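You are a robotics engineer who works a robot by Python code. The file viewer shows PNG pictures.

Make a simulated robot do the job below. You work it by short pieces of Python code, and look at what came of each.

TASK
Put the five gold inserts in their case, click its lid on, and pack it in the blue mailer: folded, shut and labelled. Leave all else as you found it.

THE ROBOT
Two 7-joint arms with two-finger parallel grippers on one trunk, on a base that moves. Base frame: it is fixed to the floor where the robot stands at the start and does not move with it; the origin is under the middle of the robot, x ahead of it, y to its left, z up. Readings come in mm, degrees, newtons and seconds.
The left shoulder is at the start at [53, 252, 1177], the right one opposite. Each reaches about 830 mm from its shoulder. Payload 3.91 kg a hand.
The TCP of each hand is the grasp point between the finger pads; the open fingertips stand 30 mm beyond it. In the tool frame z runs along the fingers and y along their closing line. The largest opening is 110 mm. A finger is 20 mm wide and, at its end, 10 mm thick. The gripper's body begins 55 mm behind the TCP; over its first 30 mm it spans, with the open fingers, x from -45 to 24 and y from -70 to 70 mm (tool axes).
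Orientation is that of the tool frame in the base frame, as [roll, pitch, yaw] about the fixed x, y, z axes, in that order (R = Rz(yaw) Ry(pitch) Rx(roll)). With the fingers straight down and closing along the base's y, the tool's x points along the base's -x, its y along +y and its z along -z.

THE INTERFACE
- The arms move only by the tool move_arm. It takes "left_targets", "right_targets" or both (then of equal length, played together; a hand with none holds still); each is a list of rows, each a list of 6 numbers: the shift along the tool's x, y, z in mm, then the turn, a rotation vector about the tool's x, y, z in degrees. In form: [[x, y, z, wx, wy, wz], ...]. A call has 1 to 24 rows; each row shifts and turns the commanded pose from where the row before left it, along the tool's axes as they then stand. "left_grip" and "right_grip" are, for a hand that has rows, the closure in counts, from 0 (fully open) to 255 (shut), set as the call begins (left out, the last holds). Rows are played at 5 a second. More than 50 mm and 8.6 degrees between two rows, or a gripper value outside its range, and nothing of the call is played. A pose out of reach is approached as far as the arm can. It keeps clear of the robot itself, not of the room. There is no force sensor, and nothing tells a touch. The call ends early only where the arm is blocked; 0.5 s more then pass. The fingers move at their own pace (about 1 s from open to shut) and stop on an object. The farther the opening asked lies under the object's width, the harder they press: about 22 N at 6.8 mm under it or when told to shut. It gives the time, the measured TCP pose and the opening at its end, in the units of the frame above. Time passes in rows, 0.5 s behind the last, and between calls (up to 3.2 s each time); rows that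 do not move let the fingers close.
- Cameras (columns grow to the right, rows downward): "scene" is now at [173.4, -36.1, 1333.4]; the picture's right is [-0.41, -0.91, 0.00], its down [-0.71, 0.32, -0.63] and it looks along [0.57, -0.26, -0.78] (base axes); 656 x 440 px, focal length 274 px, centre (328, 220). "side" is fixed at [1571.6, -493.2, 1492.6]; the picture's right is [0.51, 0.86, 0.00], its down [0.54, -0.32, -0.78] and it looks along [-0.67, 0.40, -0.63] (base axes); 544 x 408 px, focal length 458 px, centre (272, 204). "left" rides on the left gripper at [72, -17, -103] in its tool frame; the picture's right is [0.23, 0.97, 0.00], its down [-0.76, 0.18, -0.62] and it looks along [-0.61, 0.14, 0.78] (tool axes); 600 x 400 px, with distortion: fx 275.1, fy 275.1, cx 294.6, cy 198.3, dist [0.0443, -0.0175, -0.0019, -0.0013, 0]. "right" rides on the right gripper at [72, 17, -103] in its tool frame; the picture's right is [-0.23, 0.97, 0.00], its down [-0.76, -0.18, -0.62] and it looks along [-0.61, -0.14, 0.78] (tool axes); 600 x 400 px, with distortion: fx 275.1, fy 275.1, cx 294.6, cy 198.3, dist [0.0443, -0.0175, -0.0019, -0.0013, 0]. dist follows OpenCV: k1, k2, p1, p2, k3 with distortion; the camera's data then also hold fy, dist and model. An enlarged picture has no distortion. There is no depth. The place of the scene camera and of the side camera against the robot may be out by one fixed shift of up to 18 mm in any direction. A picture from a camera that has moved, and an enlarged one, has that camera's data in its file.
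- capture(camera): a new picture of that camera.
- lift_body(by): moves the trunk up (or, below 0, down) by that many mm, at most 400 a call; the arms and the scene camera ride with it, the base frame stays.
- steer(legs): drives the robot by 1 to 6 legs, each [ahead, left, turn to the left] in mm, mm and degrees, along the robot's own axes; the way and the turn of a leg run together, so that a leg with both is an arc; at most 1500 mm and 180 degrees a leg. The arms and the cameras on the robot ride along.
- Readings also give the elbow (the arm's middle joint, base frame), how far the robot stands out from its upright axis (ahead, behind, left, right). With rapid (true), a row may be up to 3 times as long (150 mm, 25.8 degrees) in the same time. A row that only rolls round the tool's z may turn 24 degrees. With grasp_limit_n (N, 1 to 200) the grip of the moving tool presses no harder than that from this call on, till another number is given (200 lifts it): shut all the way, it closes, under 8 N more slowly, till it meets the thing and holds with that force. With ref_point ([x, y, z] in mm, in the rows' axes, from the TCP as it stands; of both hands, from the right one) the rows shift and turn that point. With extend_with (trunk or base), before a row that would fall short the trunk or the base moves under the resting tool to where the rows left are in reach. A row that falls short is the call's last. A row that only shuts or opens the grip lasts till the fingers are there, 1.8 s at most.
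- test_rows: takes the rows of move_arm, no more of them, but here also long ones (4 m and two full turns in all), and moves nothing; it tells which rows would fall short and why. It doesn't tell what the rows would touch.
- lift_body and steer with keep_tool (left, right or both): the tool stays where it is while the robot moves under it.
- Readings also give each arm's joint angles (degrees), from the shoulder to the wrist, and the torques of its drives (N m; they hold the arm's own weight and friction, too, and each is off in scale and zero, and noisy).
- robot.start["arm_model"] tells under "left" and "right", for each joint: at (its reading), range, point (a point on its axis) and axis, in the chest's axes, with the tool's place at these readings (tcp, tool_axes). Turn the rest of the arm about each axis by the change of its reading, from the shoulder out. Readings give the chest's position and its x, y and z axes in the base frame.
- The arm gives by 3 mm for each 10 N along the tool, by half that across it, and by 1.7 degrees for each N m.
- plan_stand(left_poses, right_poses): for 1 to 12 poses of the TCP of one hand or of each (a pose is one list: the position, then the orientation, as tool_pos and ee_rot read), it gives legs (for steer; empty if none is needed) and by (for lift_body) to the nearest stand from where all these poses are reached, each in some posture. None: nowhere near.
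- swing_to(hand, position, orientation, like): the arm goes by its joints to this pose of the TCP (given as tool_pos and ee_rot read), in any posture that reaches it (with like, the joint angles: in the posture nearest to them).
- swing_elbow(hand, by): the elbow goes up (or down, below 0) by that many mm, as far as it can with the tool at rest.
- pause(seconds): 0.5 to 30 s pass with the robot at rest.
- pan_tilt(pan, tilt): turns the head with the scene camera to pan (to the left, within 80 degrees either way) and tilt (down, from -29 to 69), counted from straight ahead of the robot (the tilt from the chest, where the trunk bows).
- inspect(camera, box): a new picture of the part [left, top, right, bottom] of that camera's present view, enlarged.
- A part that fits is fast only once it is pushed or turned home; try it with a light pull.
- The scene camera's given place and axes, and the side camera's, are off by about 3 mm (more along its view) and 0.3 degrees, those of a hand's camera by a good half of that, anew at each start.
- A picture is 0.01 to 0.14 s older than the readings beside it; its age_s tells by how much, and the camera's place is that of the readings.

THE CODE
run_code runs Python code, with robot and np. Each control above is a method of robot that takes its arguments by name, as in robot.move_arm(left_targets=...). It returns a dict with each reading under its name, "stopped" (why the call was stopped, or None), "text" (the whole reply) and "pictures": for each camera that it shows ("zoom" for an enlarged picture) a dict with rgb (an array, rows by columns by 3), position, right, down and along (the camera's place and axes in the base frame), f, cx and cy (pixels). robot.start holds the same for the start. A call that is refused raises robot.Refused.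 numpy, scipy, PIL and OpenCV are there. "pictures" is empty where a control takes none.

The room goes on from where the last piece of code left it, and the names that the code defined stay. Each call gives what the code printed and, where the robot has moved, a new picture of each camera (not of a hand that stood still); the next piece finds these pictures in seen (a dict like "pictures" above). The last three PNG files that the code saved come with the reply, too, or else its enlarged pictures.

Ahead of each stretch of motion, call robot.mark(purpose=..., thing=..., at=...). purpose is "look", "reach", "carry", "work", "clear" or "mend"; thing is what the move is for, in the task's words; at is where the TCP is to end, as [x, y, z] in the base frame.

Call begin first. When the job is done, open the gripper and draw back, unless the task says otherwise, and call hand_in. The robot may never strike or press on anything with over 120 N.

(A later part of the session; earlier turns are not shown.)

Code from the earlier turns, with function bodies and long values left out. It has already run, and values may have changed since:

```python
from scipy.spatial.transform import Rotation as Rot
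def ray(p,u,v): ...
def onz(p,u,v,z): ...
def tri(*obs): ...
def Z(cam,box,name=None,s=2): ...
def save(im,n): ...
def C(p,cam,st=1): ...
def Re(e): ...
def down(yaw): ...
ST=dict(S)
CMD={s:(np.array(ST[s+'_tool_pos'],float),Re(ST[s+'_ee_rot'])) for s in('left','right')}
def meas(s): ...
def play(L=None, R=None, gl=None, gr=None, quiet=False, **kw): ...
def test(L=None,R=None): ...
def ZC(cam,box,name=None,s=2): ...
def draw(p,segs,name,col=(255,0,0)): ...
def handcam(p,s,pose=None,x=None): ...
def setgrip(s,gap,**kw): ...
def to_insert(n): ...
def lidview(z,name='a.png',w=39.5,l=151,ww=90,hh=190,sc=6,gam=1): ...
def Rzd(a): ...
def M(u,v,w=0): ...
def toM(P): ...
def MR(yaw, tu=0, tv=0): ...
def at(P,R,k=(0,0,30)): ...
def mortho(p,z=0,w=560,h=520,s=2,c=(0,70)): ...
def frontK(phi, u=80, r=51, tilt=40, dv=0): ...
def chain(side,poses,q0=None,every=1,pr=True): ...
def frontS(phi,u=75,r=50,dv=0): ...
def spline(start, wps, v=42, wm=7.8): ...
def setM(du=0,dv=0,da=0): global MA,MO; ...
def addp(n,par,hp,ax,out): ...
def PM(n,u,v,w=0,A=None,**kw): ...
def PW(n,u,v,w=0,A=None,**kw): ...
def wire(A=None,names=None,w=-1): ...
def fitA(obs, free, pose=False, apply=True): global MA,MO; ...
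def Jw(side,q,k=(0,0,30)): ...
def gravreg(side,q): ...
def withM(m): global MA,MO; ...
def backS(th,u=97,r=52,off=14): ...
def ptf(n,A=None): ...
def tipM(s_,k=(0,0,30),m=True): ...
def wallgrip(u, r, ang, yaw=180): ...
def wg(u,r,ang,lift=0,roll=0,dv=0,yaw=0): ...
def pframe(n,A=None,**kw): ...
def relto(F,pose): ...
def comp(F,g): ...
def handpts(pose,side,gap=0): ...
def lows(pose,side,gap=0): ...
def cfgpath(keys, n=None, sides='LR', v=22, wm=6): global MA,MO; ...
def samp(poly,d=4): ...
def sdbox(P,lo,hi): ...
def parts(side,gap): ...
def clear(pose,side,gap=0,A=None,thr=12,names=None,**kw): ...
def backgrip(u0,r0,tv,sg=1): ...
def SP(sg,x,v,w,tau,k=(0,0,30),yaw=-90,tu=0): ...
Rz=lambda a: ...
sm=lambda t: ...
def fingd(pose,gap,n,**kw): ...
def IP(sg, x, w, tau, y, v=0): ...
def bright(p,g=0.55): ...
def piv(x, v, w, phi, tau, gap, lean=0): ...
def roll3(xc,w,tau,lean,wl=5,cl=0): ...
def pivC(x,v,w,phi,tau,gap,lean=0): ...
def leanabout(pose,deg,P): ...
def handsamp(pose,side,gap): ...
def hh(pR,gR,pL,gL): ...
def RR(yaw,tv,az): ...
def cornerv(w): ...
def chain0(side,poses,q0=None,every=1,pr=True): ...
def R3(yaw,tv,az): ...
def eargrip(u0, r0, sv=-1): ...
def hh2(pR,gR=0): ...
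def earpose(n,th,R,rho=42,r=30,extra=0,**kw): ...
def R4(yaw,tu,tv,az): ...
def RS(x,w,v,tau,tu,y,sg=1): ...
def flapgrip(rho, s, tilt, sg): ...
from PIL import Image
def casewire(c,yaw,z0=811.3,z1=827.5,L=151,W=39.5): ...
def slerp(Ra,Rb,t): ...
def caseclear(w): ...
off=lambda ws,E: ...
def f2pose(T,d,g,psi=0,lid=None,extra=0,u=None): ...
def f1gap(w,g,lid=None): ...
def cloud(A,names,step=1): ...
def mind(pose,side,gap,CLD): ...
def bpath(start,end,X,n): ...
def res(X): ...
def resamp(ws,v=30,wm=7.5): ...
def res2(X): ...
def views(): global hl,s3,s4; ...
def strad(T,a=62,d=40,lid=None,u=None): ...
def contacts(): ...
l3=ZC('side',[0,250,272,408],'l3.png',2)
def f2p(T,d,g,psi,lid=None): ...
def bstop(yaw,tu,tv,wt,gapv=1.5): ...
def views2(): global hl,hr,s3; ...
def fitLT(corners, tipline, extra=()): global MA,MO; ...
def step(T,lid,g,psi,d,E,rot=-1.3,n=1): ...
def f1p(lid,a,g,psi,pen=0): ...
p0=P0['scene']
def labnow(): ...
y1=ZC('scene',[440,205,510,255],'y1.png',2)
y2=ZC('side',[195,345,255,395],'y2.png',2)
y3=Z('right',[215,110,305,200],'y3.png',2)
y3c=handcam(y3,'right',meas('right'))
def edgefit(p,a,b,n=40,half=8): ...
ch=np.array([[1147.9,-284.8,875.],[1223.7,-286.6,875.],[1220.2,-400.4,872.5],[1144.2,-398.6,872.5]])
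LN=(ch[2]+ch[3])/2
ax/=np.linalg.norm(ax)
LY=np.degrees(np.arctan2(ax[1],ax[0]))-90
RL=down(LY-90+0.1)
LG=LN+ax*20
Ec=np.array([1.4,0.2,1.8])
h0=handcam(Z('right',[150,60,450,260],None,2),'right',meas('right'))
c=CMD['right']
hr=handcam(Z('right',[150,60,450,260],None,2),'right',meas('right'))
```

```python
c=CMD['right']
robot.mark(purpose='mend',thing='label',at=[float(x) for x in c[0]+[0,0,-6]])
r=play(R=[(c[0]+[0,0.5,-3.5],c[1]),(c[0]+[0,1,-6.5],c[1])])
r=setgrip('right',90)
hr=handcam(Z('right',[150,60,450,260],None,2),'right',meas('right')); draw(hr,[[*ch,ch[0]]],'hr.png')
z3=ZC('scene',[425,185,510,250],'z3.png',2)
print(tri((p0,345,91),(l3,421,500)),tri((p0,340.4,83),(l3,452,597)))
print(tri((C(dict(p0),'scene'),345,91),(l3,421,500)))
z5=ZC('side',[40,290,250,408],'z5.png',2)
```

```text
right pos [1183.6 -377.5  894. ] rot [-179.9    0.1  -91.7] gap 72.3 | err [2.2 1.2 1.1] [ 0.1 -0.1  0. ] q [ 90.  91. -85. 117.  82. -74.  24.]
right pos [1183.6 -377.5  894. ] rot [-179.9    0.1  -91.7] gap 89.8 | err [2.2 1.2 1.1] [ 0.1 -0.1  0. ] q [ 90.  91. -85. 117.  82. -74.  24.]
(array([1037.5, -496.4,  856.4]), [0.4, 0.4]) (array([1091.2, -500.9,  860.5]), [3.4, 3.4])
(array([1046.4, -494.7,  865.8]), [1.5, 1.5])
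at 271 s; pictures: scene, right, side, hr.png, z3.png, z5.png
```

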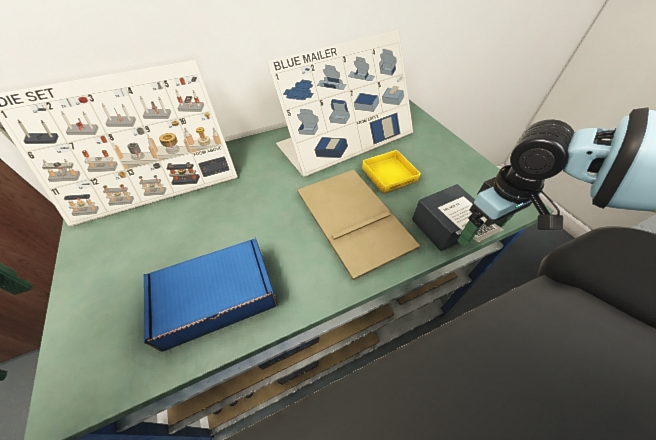

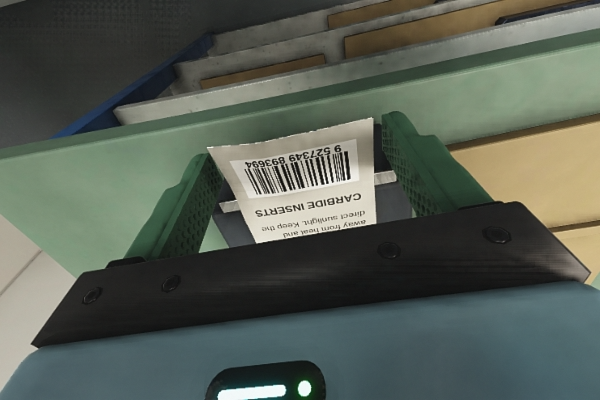

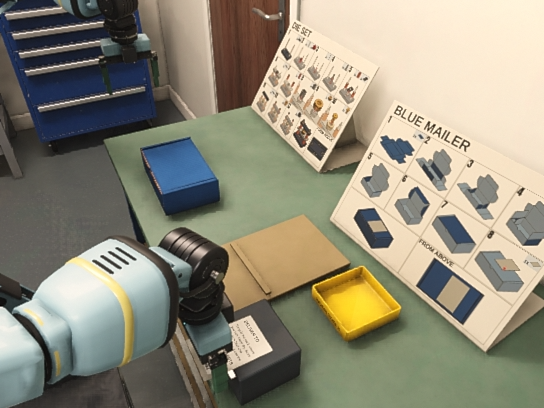

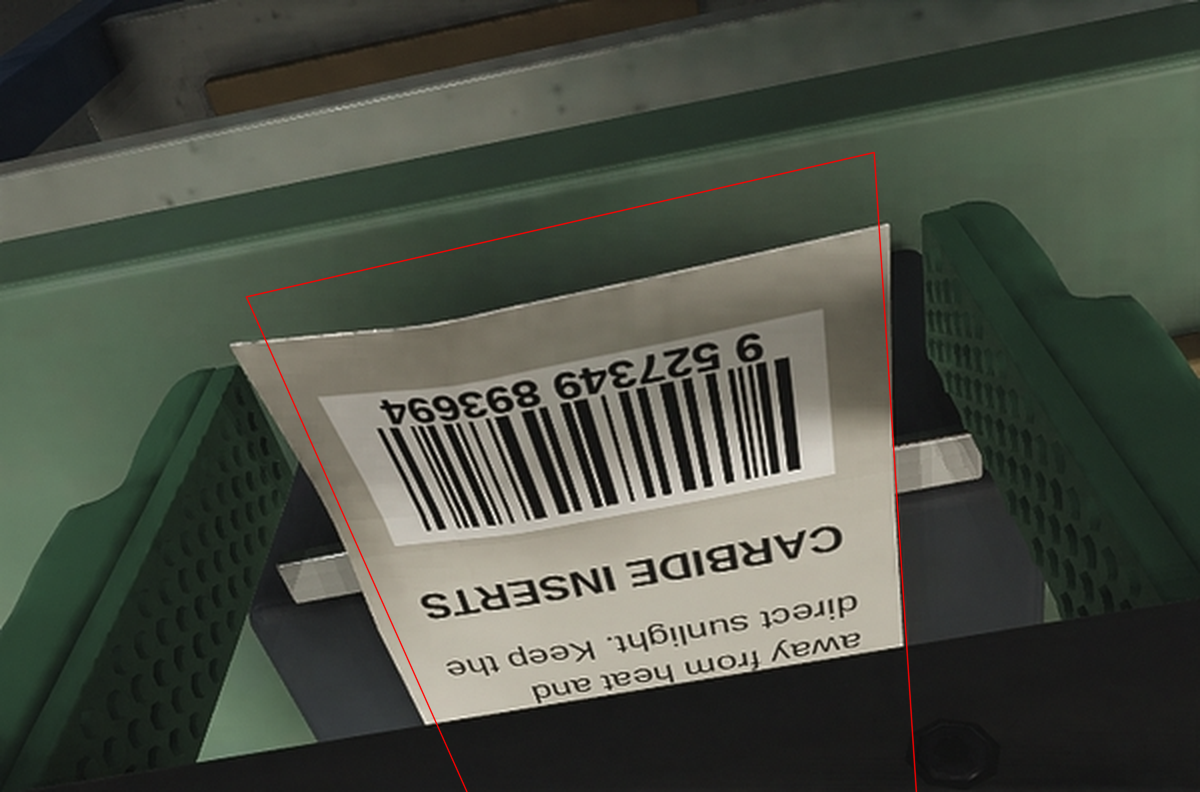

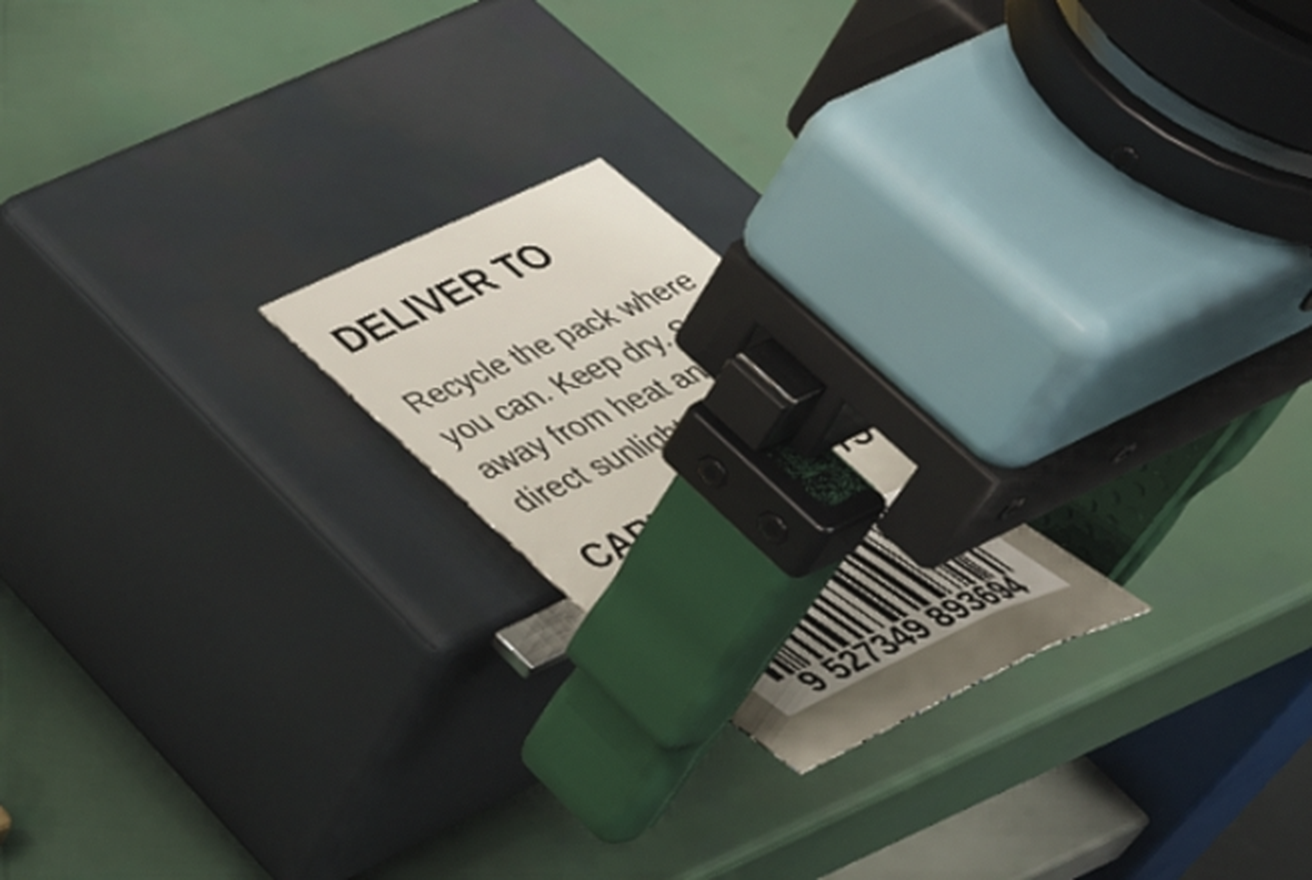

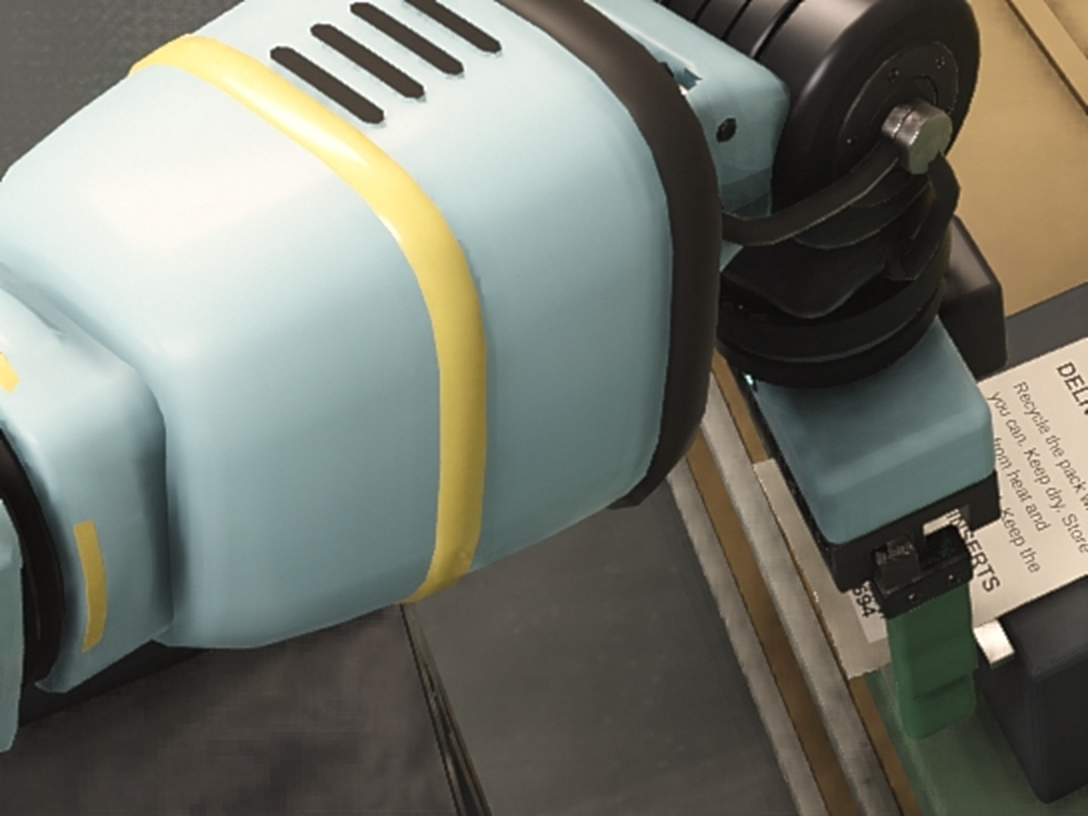

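```python
NL=tri((hr,888,224),(z3,803,773)); NR=tri((hr,231,344),(z3,1150,609)); print(NL,NR,tri((hr,430,325),(z3,1015,645)))
print([np.round(onz(z3,*px,875.5),1) for px in ((259,308),(600,157))])
print('bench edge',[np.round(onz(l3,*px,866),1) for px in ((421,500),(452,597),(462,625),(538,812))])
Ee=(NL[0]+NR[0])/2; print(Ee)
def labR(th,yaw): return Rzd(yaw)@Rot.from_euler('x',90-th,degrees=True).as_matrix()@down(0)
def benchd(w,gap):
    B,S=parts('right',gap); B['body']=([-24,-64,-100],[24,64,-55]); lo,hi=np.array([1040,-1500,0.]),np.array([1900,-486,870.]); d={}
    for k,(a,b) in B.items():
        g=np.array(np.meshgrid(*[np.linspace(a[i],b[i],9) for i in range(3)])).reshape(3,-1).T; d[k]=sdbox(w[0]+g@w[1].T,lo,hi).min()
    for k,(c_,r_) in S.items(): d[k]=sdbox((w[0]+w[1]@np.array(c_))[None],lo,hi).min()-r_
    k=min(d,key=d.get); return k,round(float(d[k]),1)
for th in (25,30,35):
    R=labR(th,-1.5); t=R[:,2]; n=-R[:,1]; Q=Ee+18*t+25*n
    w=at(Q,R); wp=(w[0]-t*28+[0,0,0],R); print(th,np.round(Q,1),benchd(w,50),benchd(wp,50))
```

```text
(array([1146. , -396.4,  887.2]), [0.3, 0.3]) (array([1219.7, -399.3,  883.5]), [0.3, 0.3]) (array([1197.4, -394.2,  881.6]), [0.9, 0.9])
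[array([1150.1, -282.6,  875.5]), array([1226.1, -284.5,  875.5])]
bench edge [array([1045.7, -496.1,  866. ]), array([1097.1, -497.8,  866. ]), array([1111.3, -498. ,  866. ]), array([1198.6, -496. ,  866. ])]
[1182.8 -397.8  885.4]
25 [1183.5 -371.   900.4] ('body', 11.9) ('body', 20.2)
30 [1183.6 -369.8  898. ] ('body', 18.1) ('body', 29.1)
35 [1183.6 -368.8  895.5] ('body', 24.2) ('body', 37.9)
at 271 s; pictures: none, as the robot has not moved
```

```python
hr=handcam(Z('right',[150,60,450,260],None,2),'right',meas('right')); draw(hr,[[*ch,ch[0]]],'hr.png')
z3=ZC('scene',[425,185,510,250],'z3.png',2)
z4=ZC('side',[180,290,310,400],'z4.png',2)
```

```text
at 271 s; pictures: hr.png, z3.png, z4.png
```

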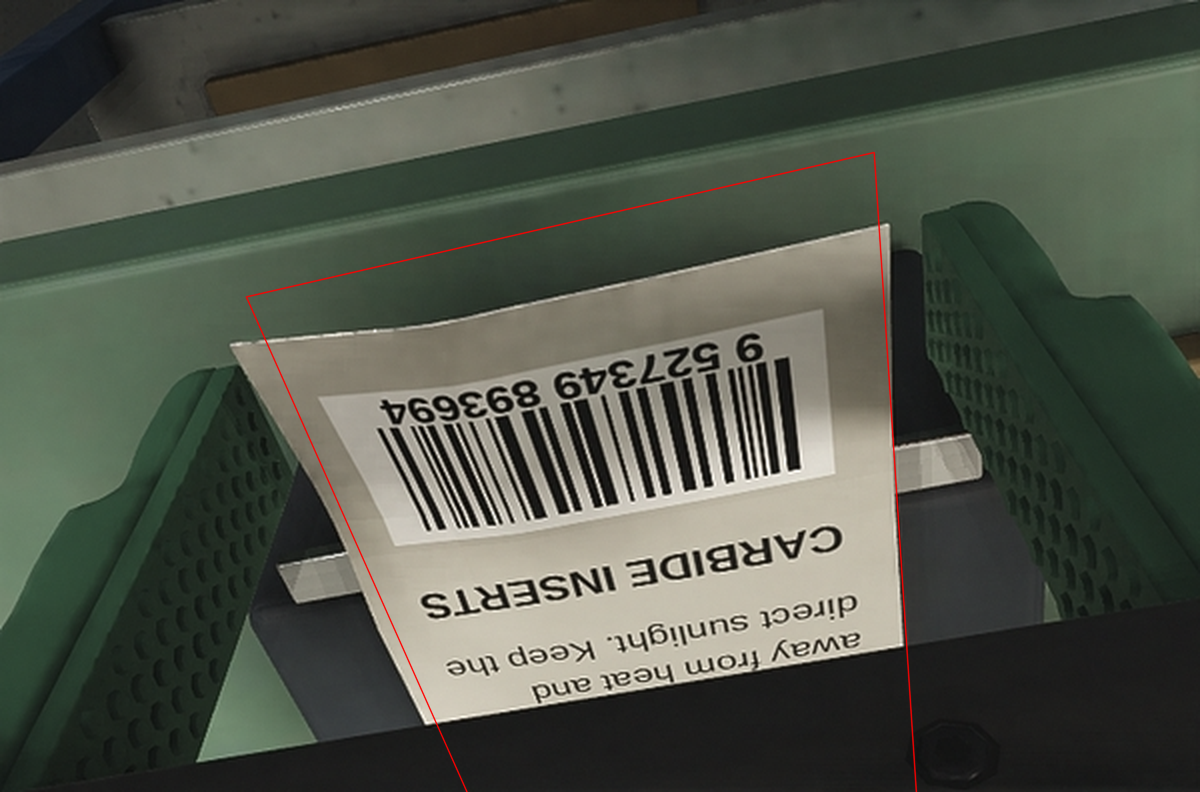

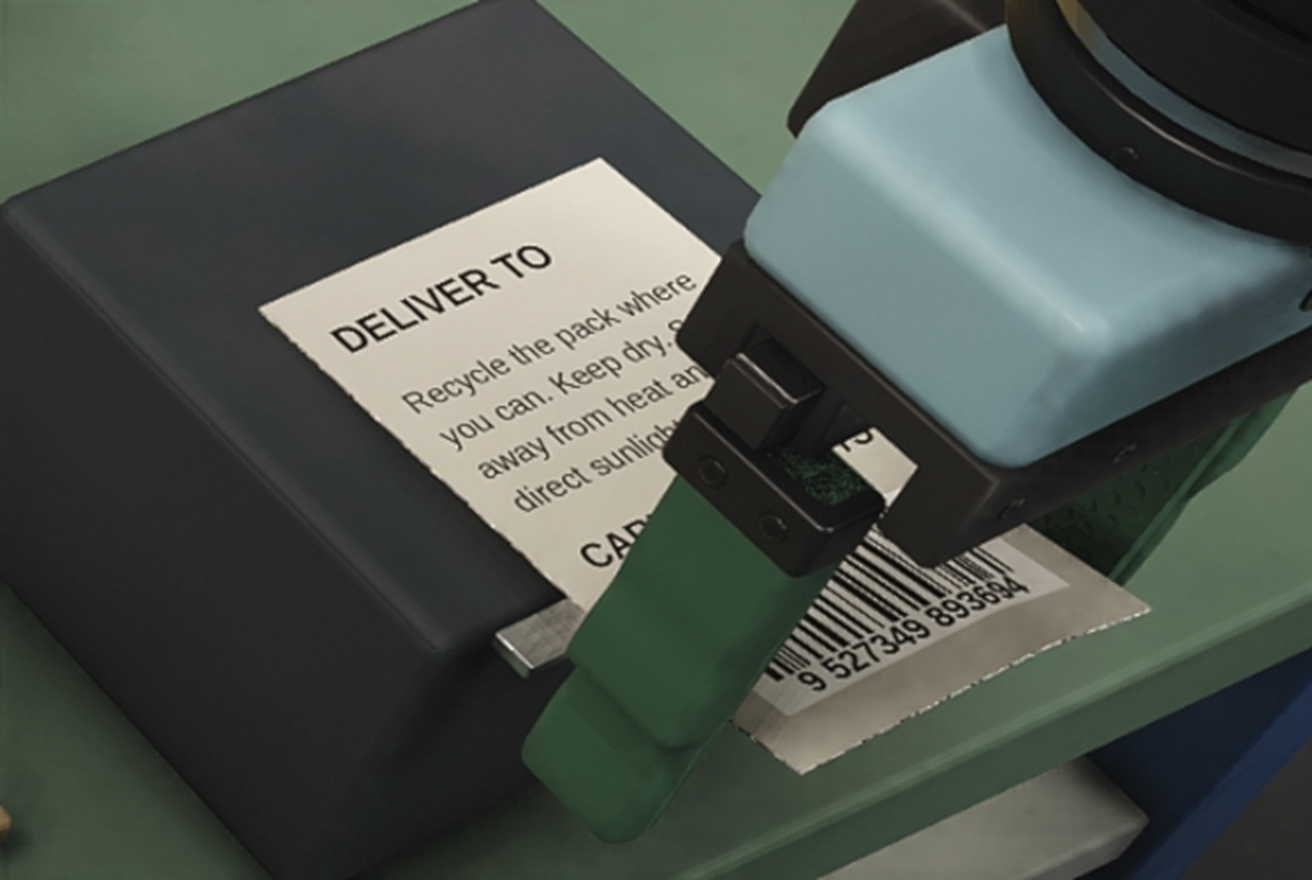

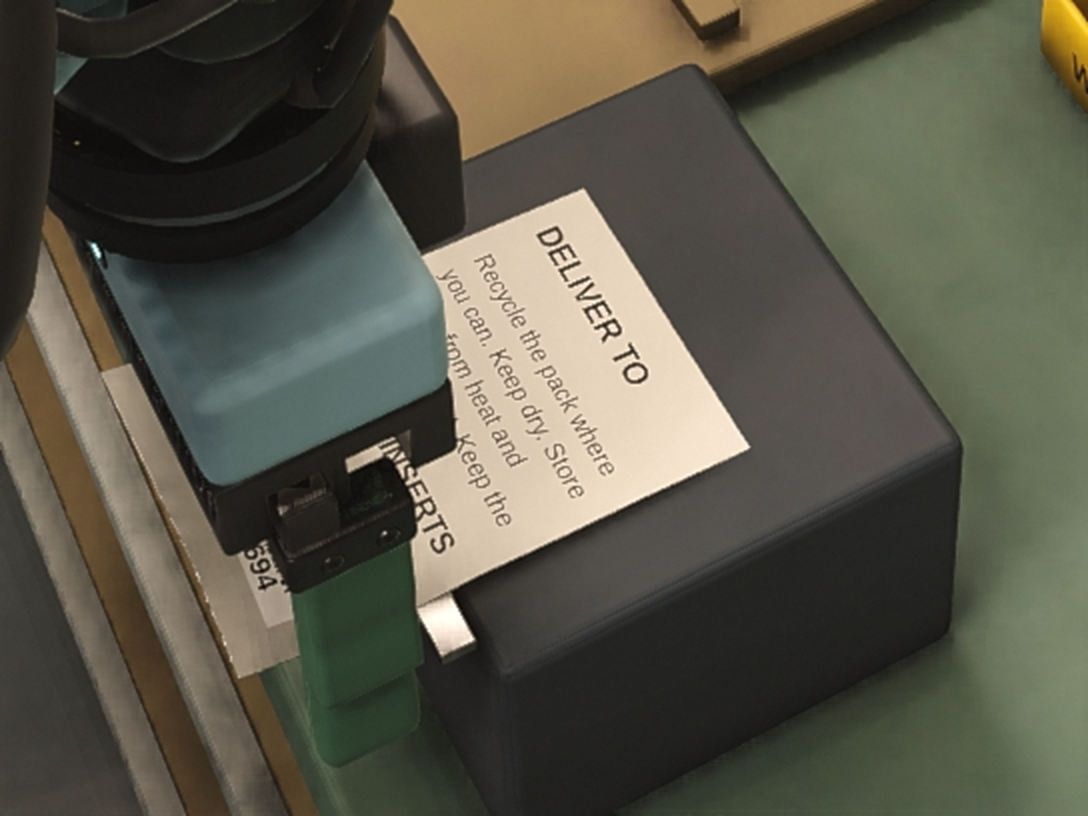

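```python
TH=28; RP=labR(TH,-1.5); tP=RP[:,2]; nP=-RP[:,1]
E0_=np.array([1184.,-397.5,879.]); Q0=E0_+18*tP+25*nP
prePin=at(Q0-tP*32,RP); c0=CMD['right']
WP=spline(c0,[(c0[0]+[0,-3,42],c0[1]),(np.array([1184,-400,950]),slerp(c0[1],RP,.4)),(np.array([1184,-432,948]),slerp(c0[1],RP,.85)),prePin],v=30)
def labd(w,gap):
    B,S=parts('right',gap); lo,hi=np.array([1143,-401,868.]),np.array([1228,-280,889.]); d={}
    for k,(a,b) in B.items():
        g=np.array(np.meshgrid(*[np.linspace(a[i],b[i],7) for i in range(3)])).reshape(3,-1).T; d[k]=sdbox(w[0]+g@w[1].T,lo,hi).min()
    k=min(d,key=d.get); return k,round(float(d[k]),1)
for i,w in enumerate(WP): print(i,np.round(w[0]),labd(w,90),labd(w,50),benchd(w,50))
chain0('right',WP+[at(Q0,RP)],every=3); print(test(R=WP+[at(Q0,RP)]))
```

```text
0 [1182. -382.  921.] ('tip-', 2.7) ('tip+', 0.5) ('tip+', 96.3)
1 [1182. -386.  935.] ('tip+', 11.7) ('tip+', 12.4) ('tip+', 94.3)
2 [1183. -389.  941.] ('tip+', 14.2) ('tip+', 15.9) ('tip+', 91.6)
3 [1183. -393.  944.] ('tip+', 14.1) ('tip+', 16.9) ('tip+', 88.4)
4 [1183. -396.  946.] ('tip+', 13.8) ('tip+', 17.6) ('tip+', 85.2)
5 [1184. -400.  947.] ('tip+', 13.4) ('tip+', 18.3) ('tip+', 82.0)
6 [1184. -404.  948.] ('tip+', 13.8) ('tip+', 18.9) ('tip+', 78.9)
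7 [1184. -409.  949.] ('tip+', 15.9) ('tip+', 19.4) ('sh+', 74.4)
8 [1184. -413.  949.] ('tip+', 18.2) ('tip+', 20.0) ('sh+', 69.1)
9 [1184. -418.  949.] ('tip+', 20.7) ('tip+', 21.0) ('sh+', 63.9)
10 [1184. -422.  947.] ('tip+', 22.6) ('tip+', 21.5) ('sh+', 58.9)
11 [1184. -425.  944.] ('tip+', 23.6) ('tip+', 20.8) ('sh+', 54.0)
12 [1184. -427.  939.] ('tip+', 23.7) ('tip+', 18.3) ('body', 46.4)
13 [1184. -427.  932.] ('tip+', 22.0) ('tip+', 13.5) ('body', 34.9)
14 [1183. -425.  922.] ('tip+', 18.0) ('tip+', 8.6) ('body', 21.0)
0 [ 92.  94. -83. 121.  82. -77.  23.] 0.0 elbow [1270. -674. 1177.] wrist [1177. -387. 1111.]
3 [ 93. 101. -83. 133.  69. -72.  14.] 0.0 elbow [1265. -714. 1192.] wrist [1151. -435. 1126.]
6 [ 90. 109. -87. 141.  51. -59.   6.] 0.0 elbow [1253. -758. 1209.] wrist [1139. -488. 1113.]
9 [ 89. 118. -97. 144.  27. -41.   0.] 2.6 elbow [1234. -801. 1225.] wrist [1145. -540. 1087.]
12 [  97.  124. -114.  141.   -2.  -23.   -1.] 0.0 elbow [1215. -839. 1207.] wrist [1160. -580. 1049.]
15 [ 117.  121. -132.  132.  -20.  -14.   -3.] 0.0 elbow [1220. -831. 1146.] wrist [1180. -564.  996.]
every row is in reach
at 271 s; pictures: scene, side
```

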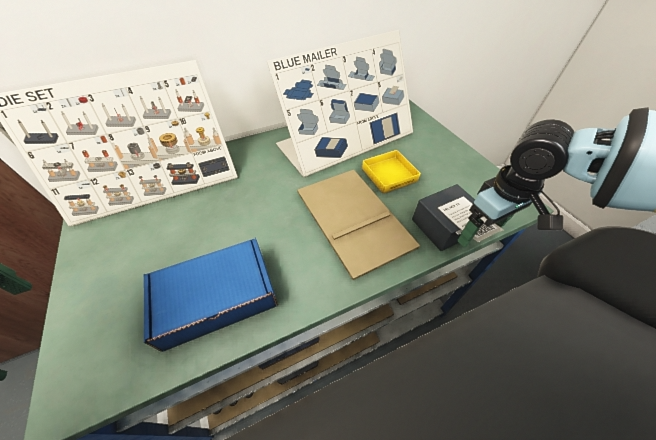

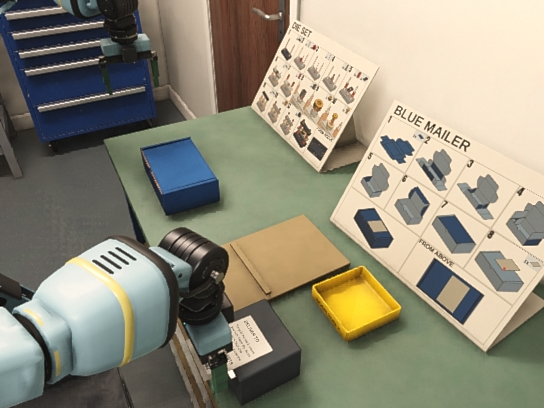

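```python
print(len(WP)); 
for w in WP: print(np.round(w[0],1))
print(prePin, tP, nP)
ZC('side',[180,290,310,400],'a.png',5)
ZC('scene',[425,185,510,250],'b.png',6)
```

```text
15
[1181.6 -382.   920.7]
[1182.1 -386.   935.1]
[1182.5 -389.4  941. ]
[1183.  -392.7  943.8]
[1183.3 -396.2  945.9]
[1183.6 -400.   947.4]
[1183.8 -404.1  948.4]
[1183.9 -408.5  949. ]
[1184.  -413.2  949.1]
[1184.  -418.   948.8]
[1184.  -422.1  947.2]
[1183.9 -425.   944.2]
[1183.8 -426.7  939.3]
[1183.6 -426.7  932. ]
[1183.3 -424.6  921.7]
(array([1183.3, -424.6,  921.7]), array([[ 1. , -0. ,  0. ],
       [-0. , -0.5,  0.9],
       [ 0. , -0.9, -0.5]])) [ 0.   0.9 -0.5] [0.  0.5 0.9]
at 271 s; pictures: none, as the robot has not moved
```

```python
import os
print(os.getcwd())
pa=ZC('side',[180,290,310,400],'lab_side.png',2)
pb=ZC('scene',[425,185,510,250],'lab_scene.png',2)
print(pa['rgb'].shape,pb['rgb'].shape)
pr=robot.capture(camera='right')['pictures']['right']
Image.fromarray(pr['rgb']).resize((1200,800)).save('lab_r.png')
```

```text
/workdir/runs/start0
(816, 1088, 3) (880, 1312, 3)
at 271 s; pictures: lab_side.png, lab_scene.png, lab_r.png
```

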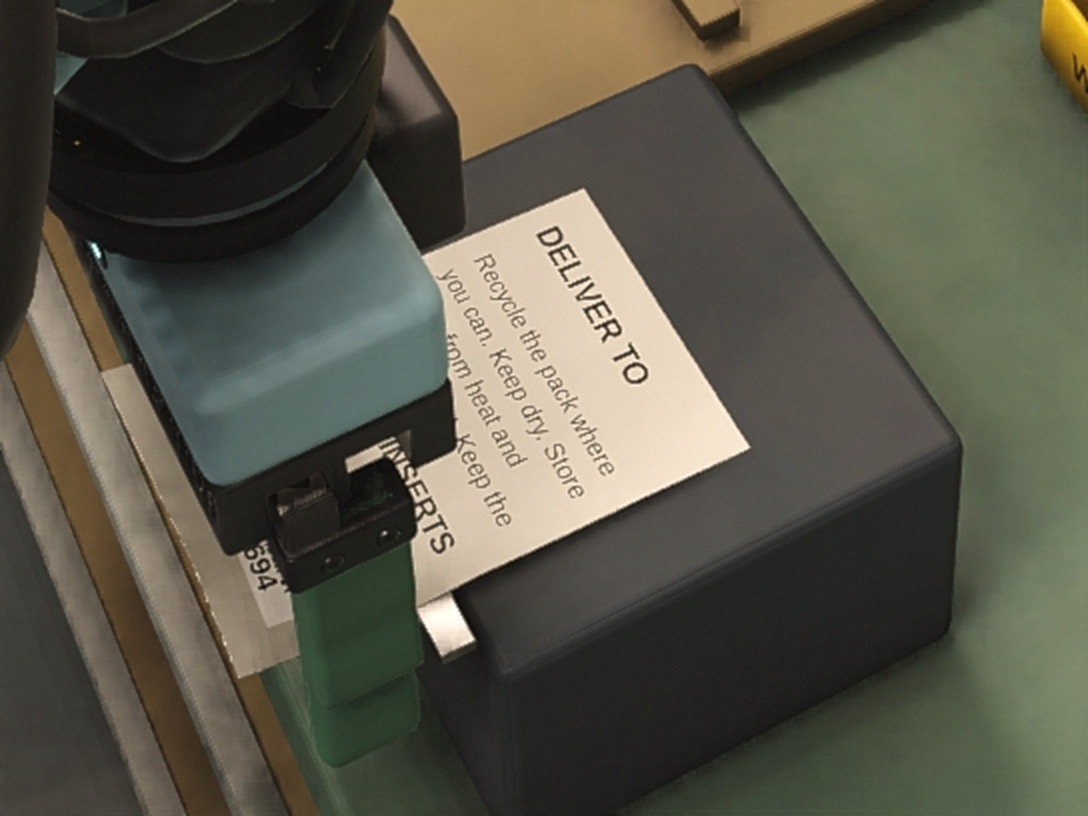

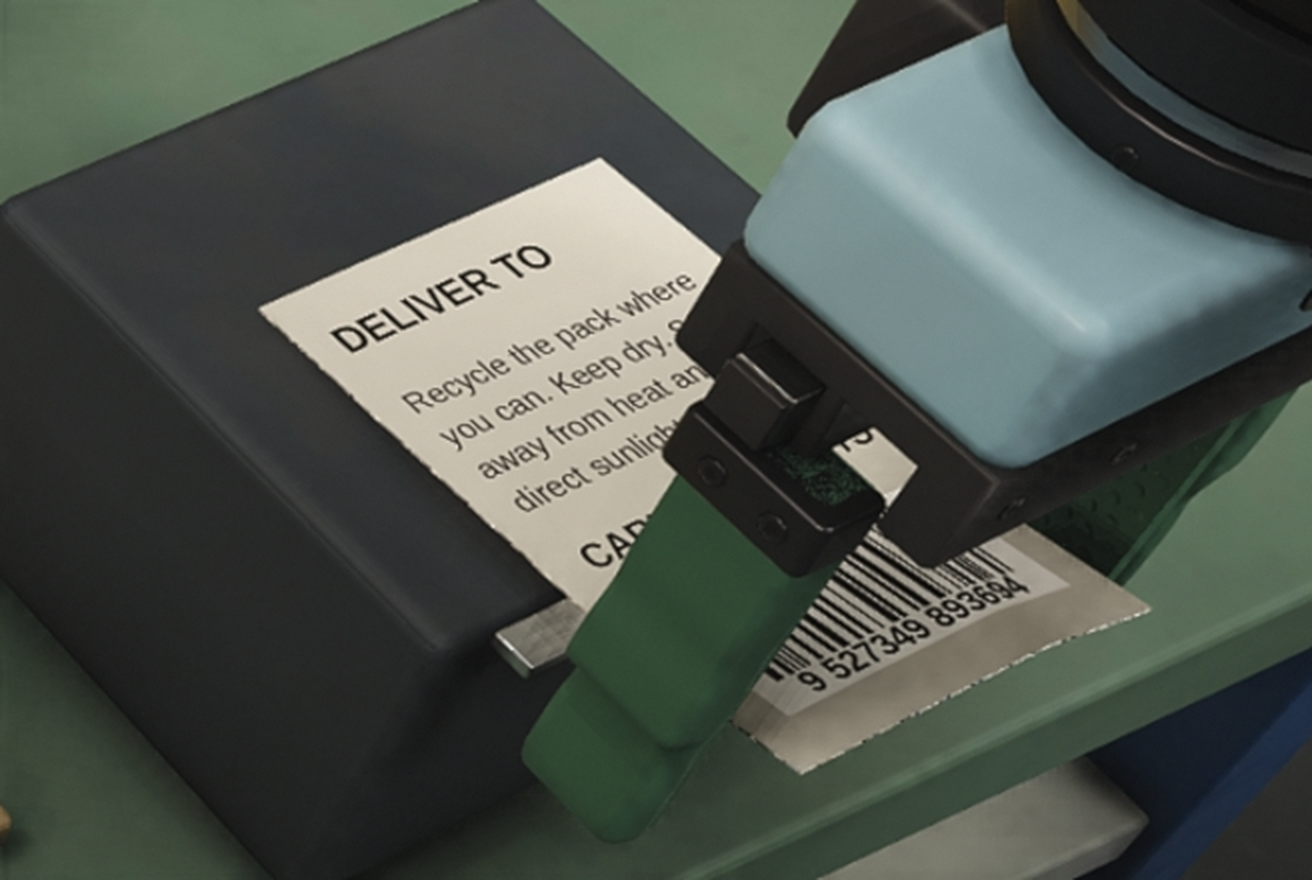

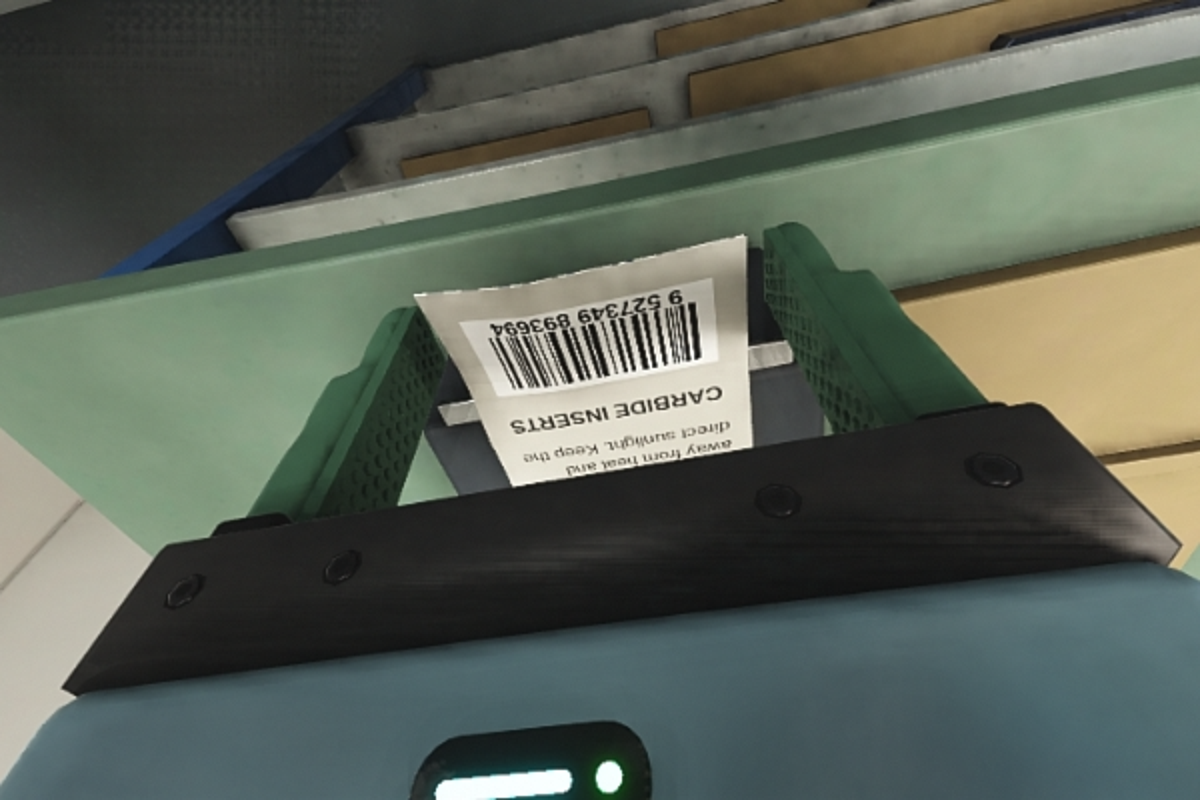

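```python
for i,w in enumerate(WP): print(i,np.round(w[0]),labd(w,90),benchd(w,90),labd(w,50),benchd(w,50))
print(test(R=WP))
print(chain0('right',WP,every=2))
```

```text
0 [1182. -382.  921.] ('tip-', 2.7) ('tip+', 95.9) ('tip+', 0.5) ('tip+', 96.3)
1 [1182. -386.  935.] ('tip+', 11.7) ('tip+', 91.7) ('tip+', 12.4) ('tip+', 94.3)
2 [1183. -389.  941.] ('tip+', 14.2) ('tip+', 86.8) ('tip+', 15.9) ('tip+', 91.6)
3 [1183. -393.  944.] ('tip+', 14.1) ('tip+', 81.5) ('tip+', 16.9) ('tip+', 88.4)
4 [1183. -396.  946.] ('tip+', 13.8) ('tip+', 76.4) ('tip+', 17.6) ('tip+', 85.2)
5 [1184. -400.  947.] ('tip+', 13.4) ('tip+', 71.4) ('tip+', 18.3) ('tip+', 82.0)
6 [1184. -404.  948.] ('tip+', 13.8) ('tip+', 66.5) ('tip+', 18.9) ('tip+', 78.9)
7 [1184. -409.  949.] ('tip+', 15.9) ('sh+', 59.9) ('tip+', 19.4) ('sh+', 74.4)
8 [1184. -413.  949.] ('tip+', 18.2) ('sh+', 53.1) ('tip+', 20.0) ('sh+', 69.1)
9 [1184. -418.  949.] ('tip+', 20.7) ('sh+', 46.7) ('tip+', 21.0) ('sh+', 63.9)
10 [1184. -422.  947.] ('tip+', 22.6) ('sh+', 40.7) ('tip+', 21.5) ('sh+', 58.9)
11 [1184. -425.  944.] ('tip+', 23.6) ('sh+', 35.1) ('tip+', 20.8) ('sh+', 54.0)
12 [1184. -427.  939.] ('tip+', 23.7) ('sh+', 29.1) ('tip+', 18.3) ('body', 46.4)
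13 [1184. -427.  932.] ('tip+', 22.0) ('sh+', 22.3) ('tip+', 13.5) ('body', 34.9)
14 [1183. -425.  922.] ('tip+', 18.0) ('sh+', 13.6) ('tip+', 8.6) ('body', 21.0)
every row is in reach
0 [ 92.  94. -83. 121.  82. -77.  23.] 0.0 elbow [1270. -674. 1177.] wrist [1177. -387. 1111.]
2 [ 93.  99. -82. 129.  74. -75.  17.] 0.0 elbow [1267. -701. 1187.] wrist [1158. -419. 1127.]
4 [ 92. 104. -84. 136.  63. -68.  11.] 0.0 elbow [1262. -728. 1197.] wrist [1145. -452. 1123.]
6 [ 90. 109. -87. 141.  51. -59.   6.] 0.0 elbow [1253. -758. 1209.] wrist [1139. -488. 1113.]
8 [ 89. 115. -93. 144.  36. -48.   2.] 0.0 elbow [1241. -788. 1221.] wrist [1139. -523. 1097.]
10 [  90.  120. -102.  144.   17.  -35.    0.] 1.7 elbow [1227. -814. 1225.] wrist [1148. -556. 1076.]
12 [  97.  124. -114.  141.   -2.  -23.   -1.] 0.0 elbow [1215. -839. 1207.] wrist [1160. -580. 1049.]
14 [ 111.  127. -128.  135.  -20.  -11.   -4.] 0.0 elbow [1201. -860. 1162.] wrist [1179. -592. 1011.]
(array([ 111.3,  127.1, -127.5,  135. ,  -19.5,  -10.6,   -3.9]), 1162)
at 271 s; pictures: scene, side
```

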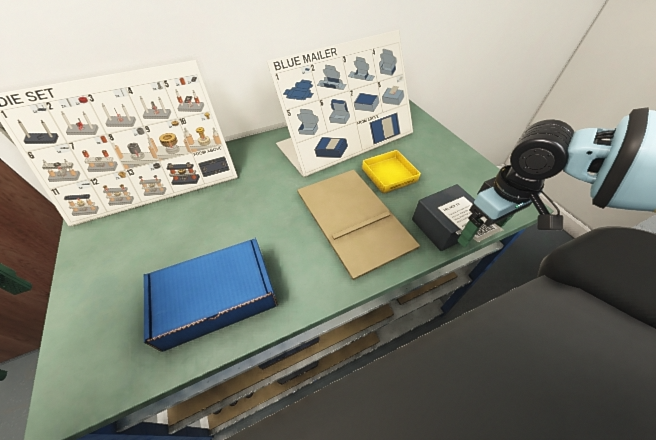

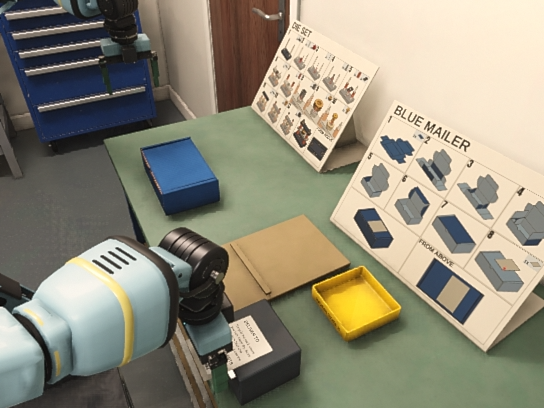

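```python
p0,R0=CMD['right']
W2=[(p0+np.array([-1,-1,20.]),R0),(WP[0][0]+np.array([0,0,8.]),WP[0][1]),(WP[1][0]+np.array([0,0,2.]),WP[1][1])]+list(WP[2:14])
print([labd(w,90) for w in W2[:4]])
robot.mark(purpose='reach',thing='label',at=[float(x) for x in W2[-1][0]])
r=play(R=W2)
print(ST['right_joint angles'])
```

```text
[('tip-', -2.9), ('tip+', 9.9), ('tip+', 13.6), ('tip+', 14.2)]
right pos [1186.2 -427.2  933.9] rot [-121.7    3.2   -7.2] gap 89.8 | err [ 2.6 -0.5  1.9] [-0.2  0.  -0. ] q [ 106.  126. -122.  138.   -5.  -17.   -9.]
[106.2, 126.0, -121.9, 138.0, -5.2, -16.7, -9.0]
at 275 s; pictures: scene, right, side
```

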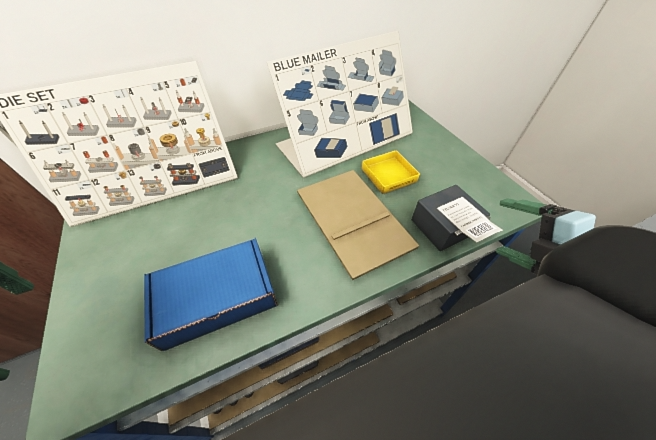

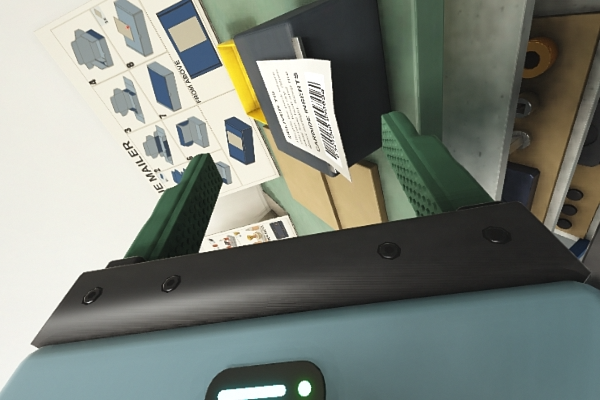

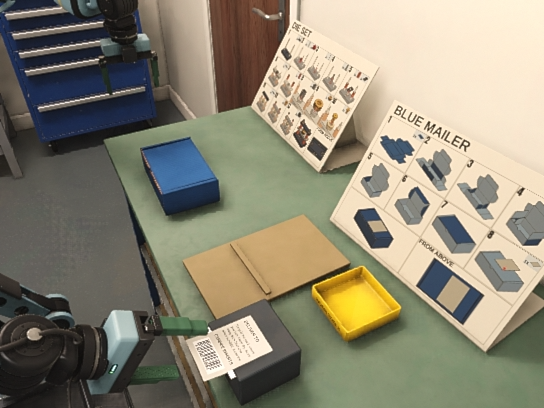

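```python
pa=ZC('side',[175,300,295,390],'lab_side.png',2)
pb=ZC('scene',[425,185,520,250],'lab_scene.png',2)
pr=handcam(Z('right',[215,35,455,195],None,2),'right',meas('right'))
Image.fromarray(pr['rgb']).save('lab_r.png')
```

```text
at 275 s; pictures: lab_side.png, lab_scene.png, lab_r.png
```

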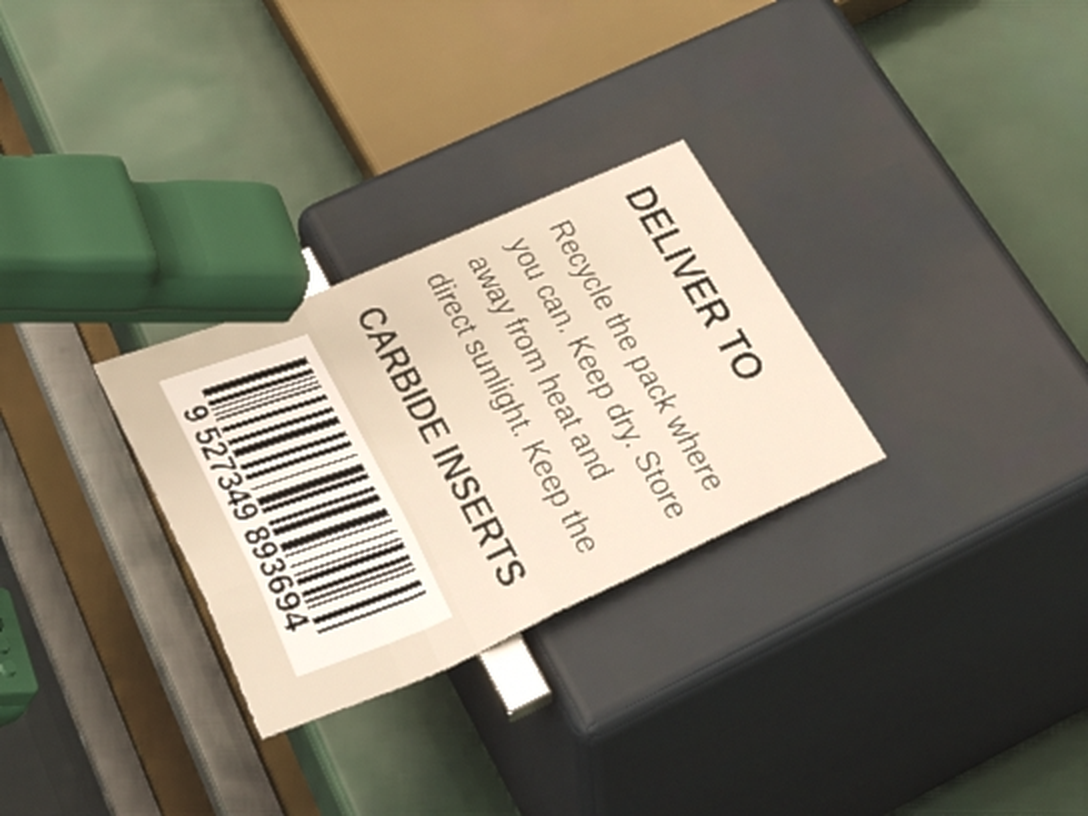

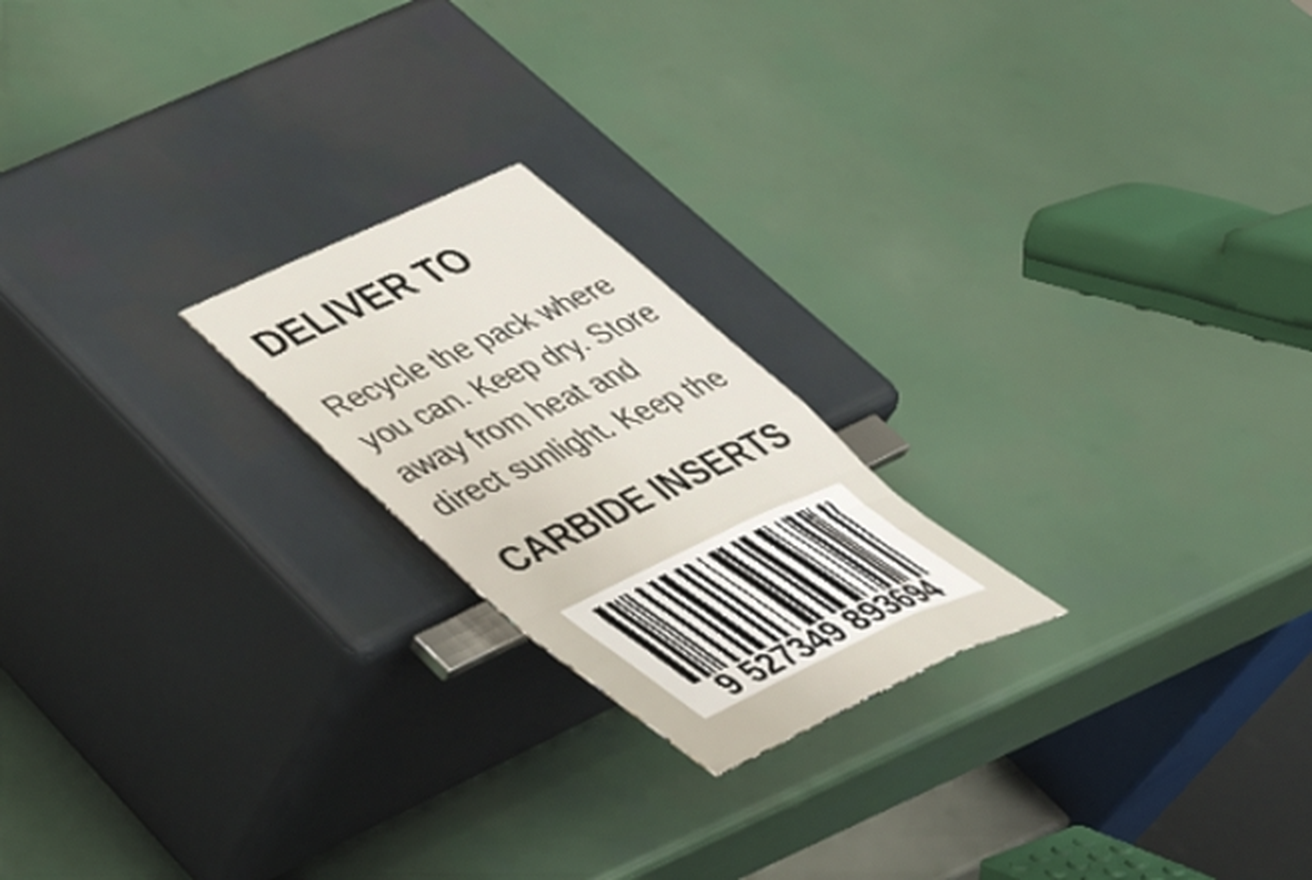

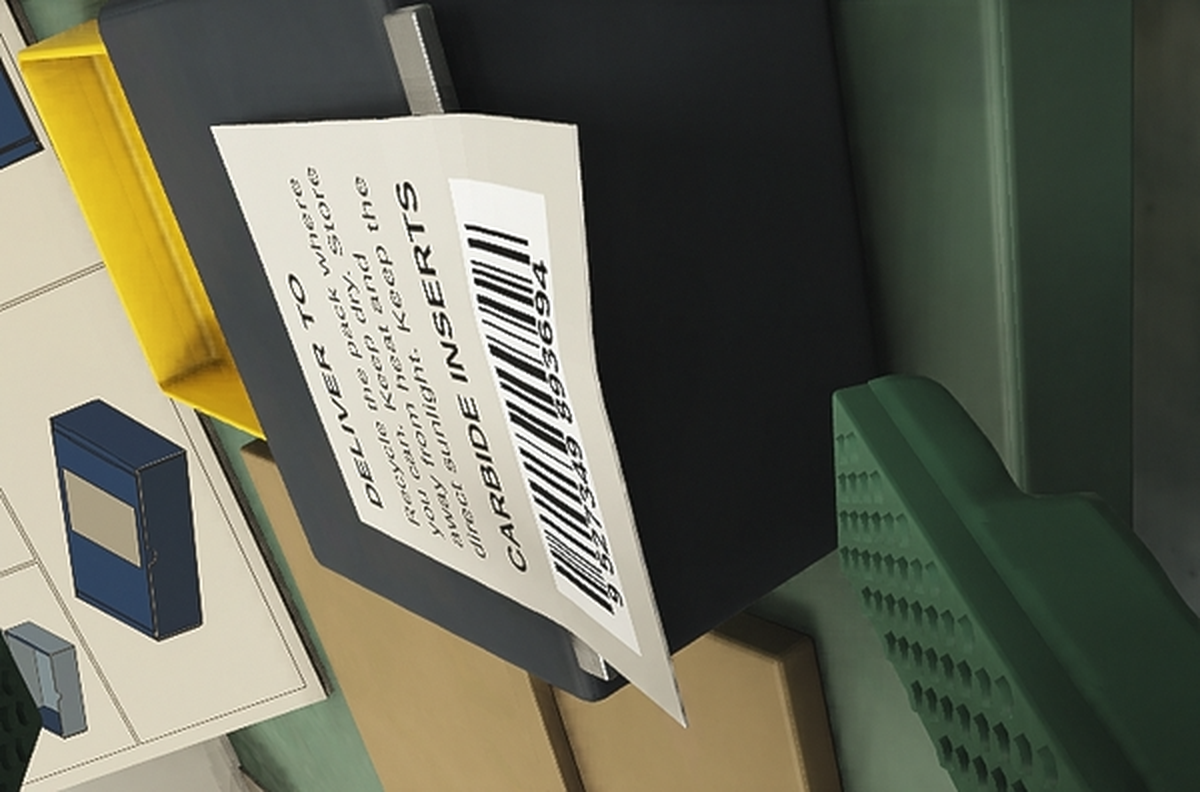

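```python
obs={'farL':((684,139),(179,313),(360,520)),'farR':((886,456),(520,163),(211,126)),'nearL':((94,366),(716,776),(686,727)),'nearR':((261,738),(1069,611),(577,124))}
LC={}
for k,(a,b,c) in obs.items():
    X,e=tri((pa,*a),(pb,*b),(pr,*c)); X2,e2=tri((pa,*a),(pb,*b)); LC[k]=X; print(k,np.round(X,1),e,np.round(X2,1),e2)
print(np.linalg.norm(LC['farL']-LC['farR']),np.linalg.norm(LC['nearL']-LC['nearR']),np.linalg.norm(LC['farL']-LC['nearL']),np.linalg.norm(LC['farR']-LC['nearR']))
# near edge points in the hand camera, on plane y=const
for uv in [(577,124),(590,290),(600,380),(625,500),(655,620),(686,727)]:
    o,d=ray(pr,*uv); 
    t=(-396-o[1])/d[1]; print(uv,np.round(o+d*t,1))
```

```text
farL [1149.6 -282.7  876. ] [0.4, 0.2, 0.4] [1149.9 -282.6  875.7] [0.2, 0.2]
farR [1225.4 -285.   876. ] [0.3, 0.2, 0.4] [1225.7 -284.9  876. ] [0.1, 0.1]
nearL [1146.4 -395.7  886.2] [0.8, 0.2, 0.8] [1147.  -395.5  885.8] [0.1, 0.1]
nearR [1221.7 -398.8  881.8] [0.5, 0.6, 0.9] [1222.2 -398.7  882.1] [0.1, 0.1]
75.78637621525912 75.41334254757697 113.51841969727784 114.05001748028134
(577, 124) [1220.3 -396.   879.4]
(590, 290) [1203.9 -396.   883.2]
(600, 380) [1194.1 -396.   885. ]
(625, 500) [1179.2 -396.   886.1]
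(655, 620) [1162.5 -396.   886.5]
(686, 727) [1145.7 -396.   886.4]
at 275 s; pictures: none, as the robot has not moved
```

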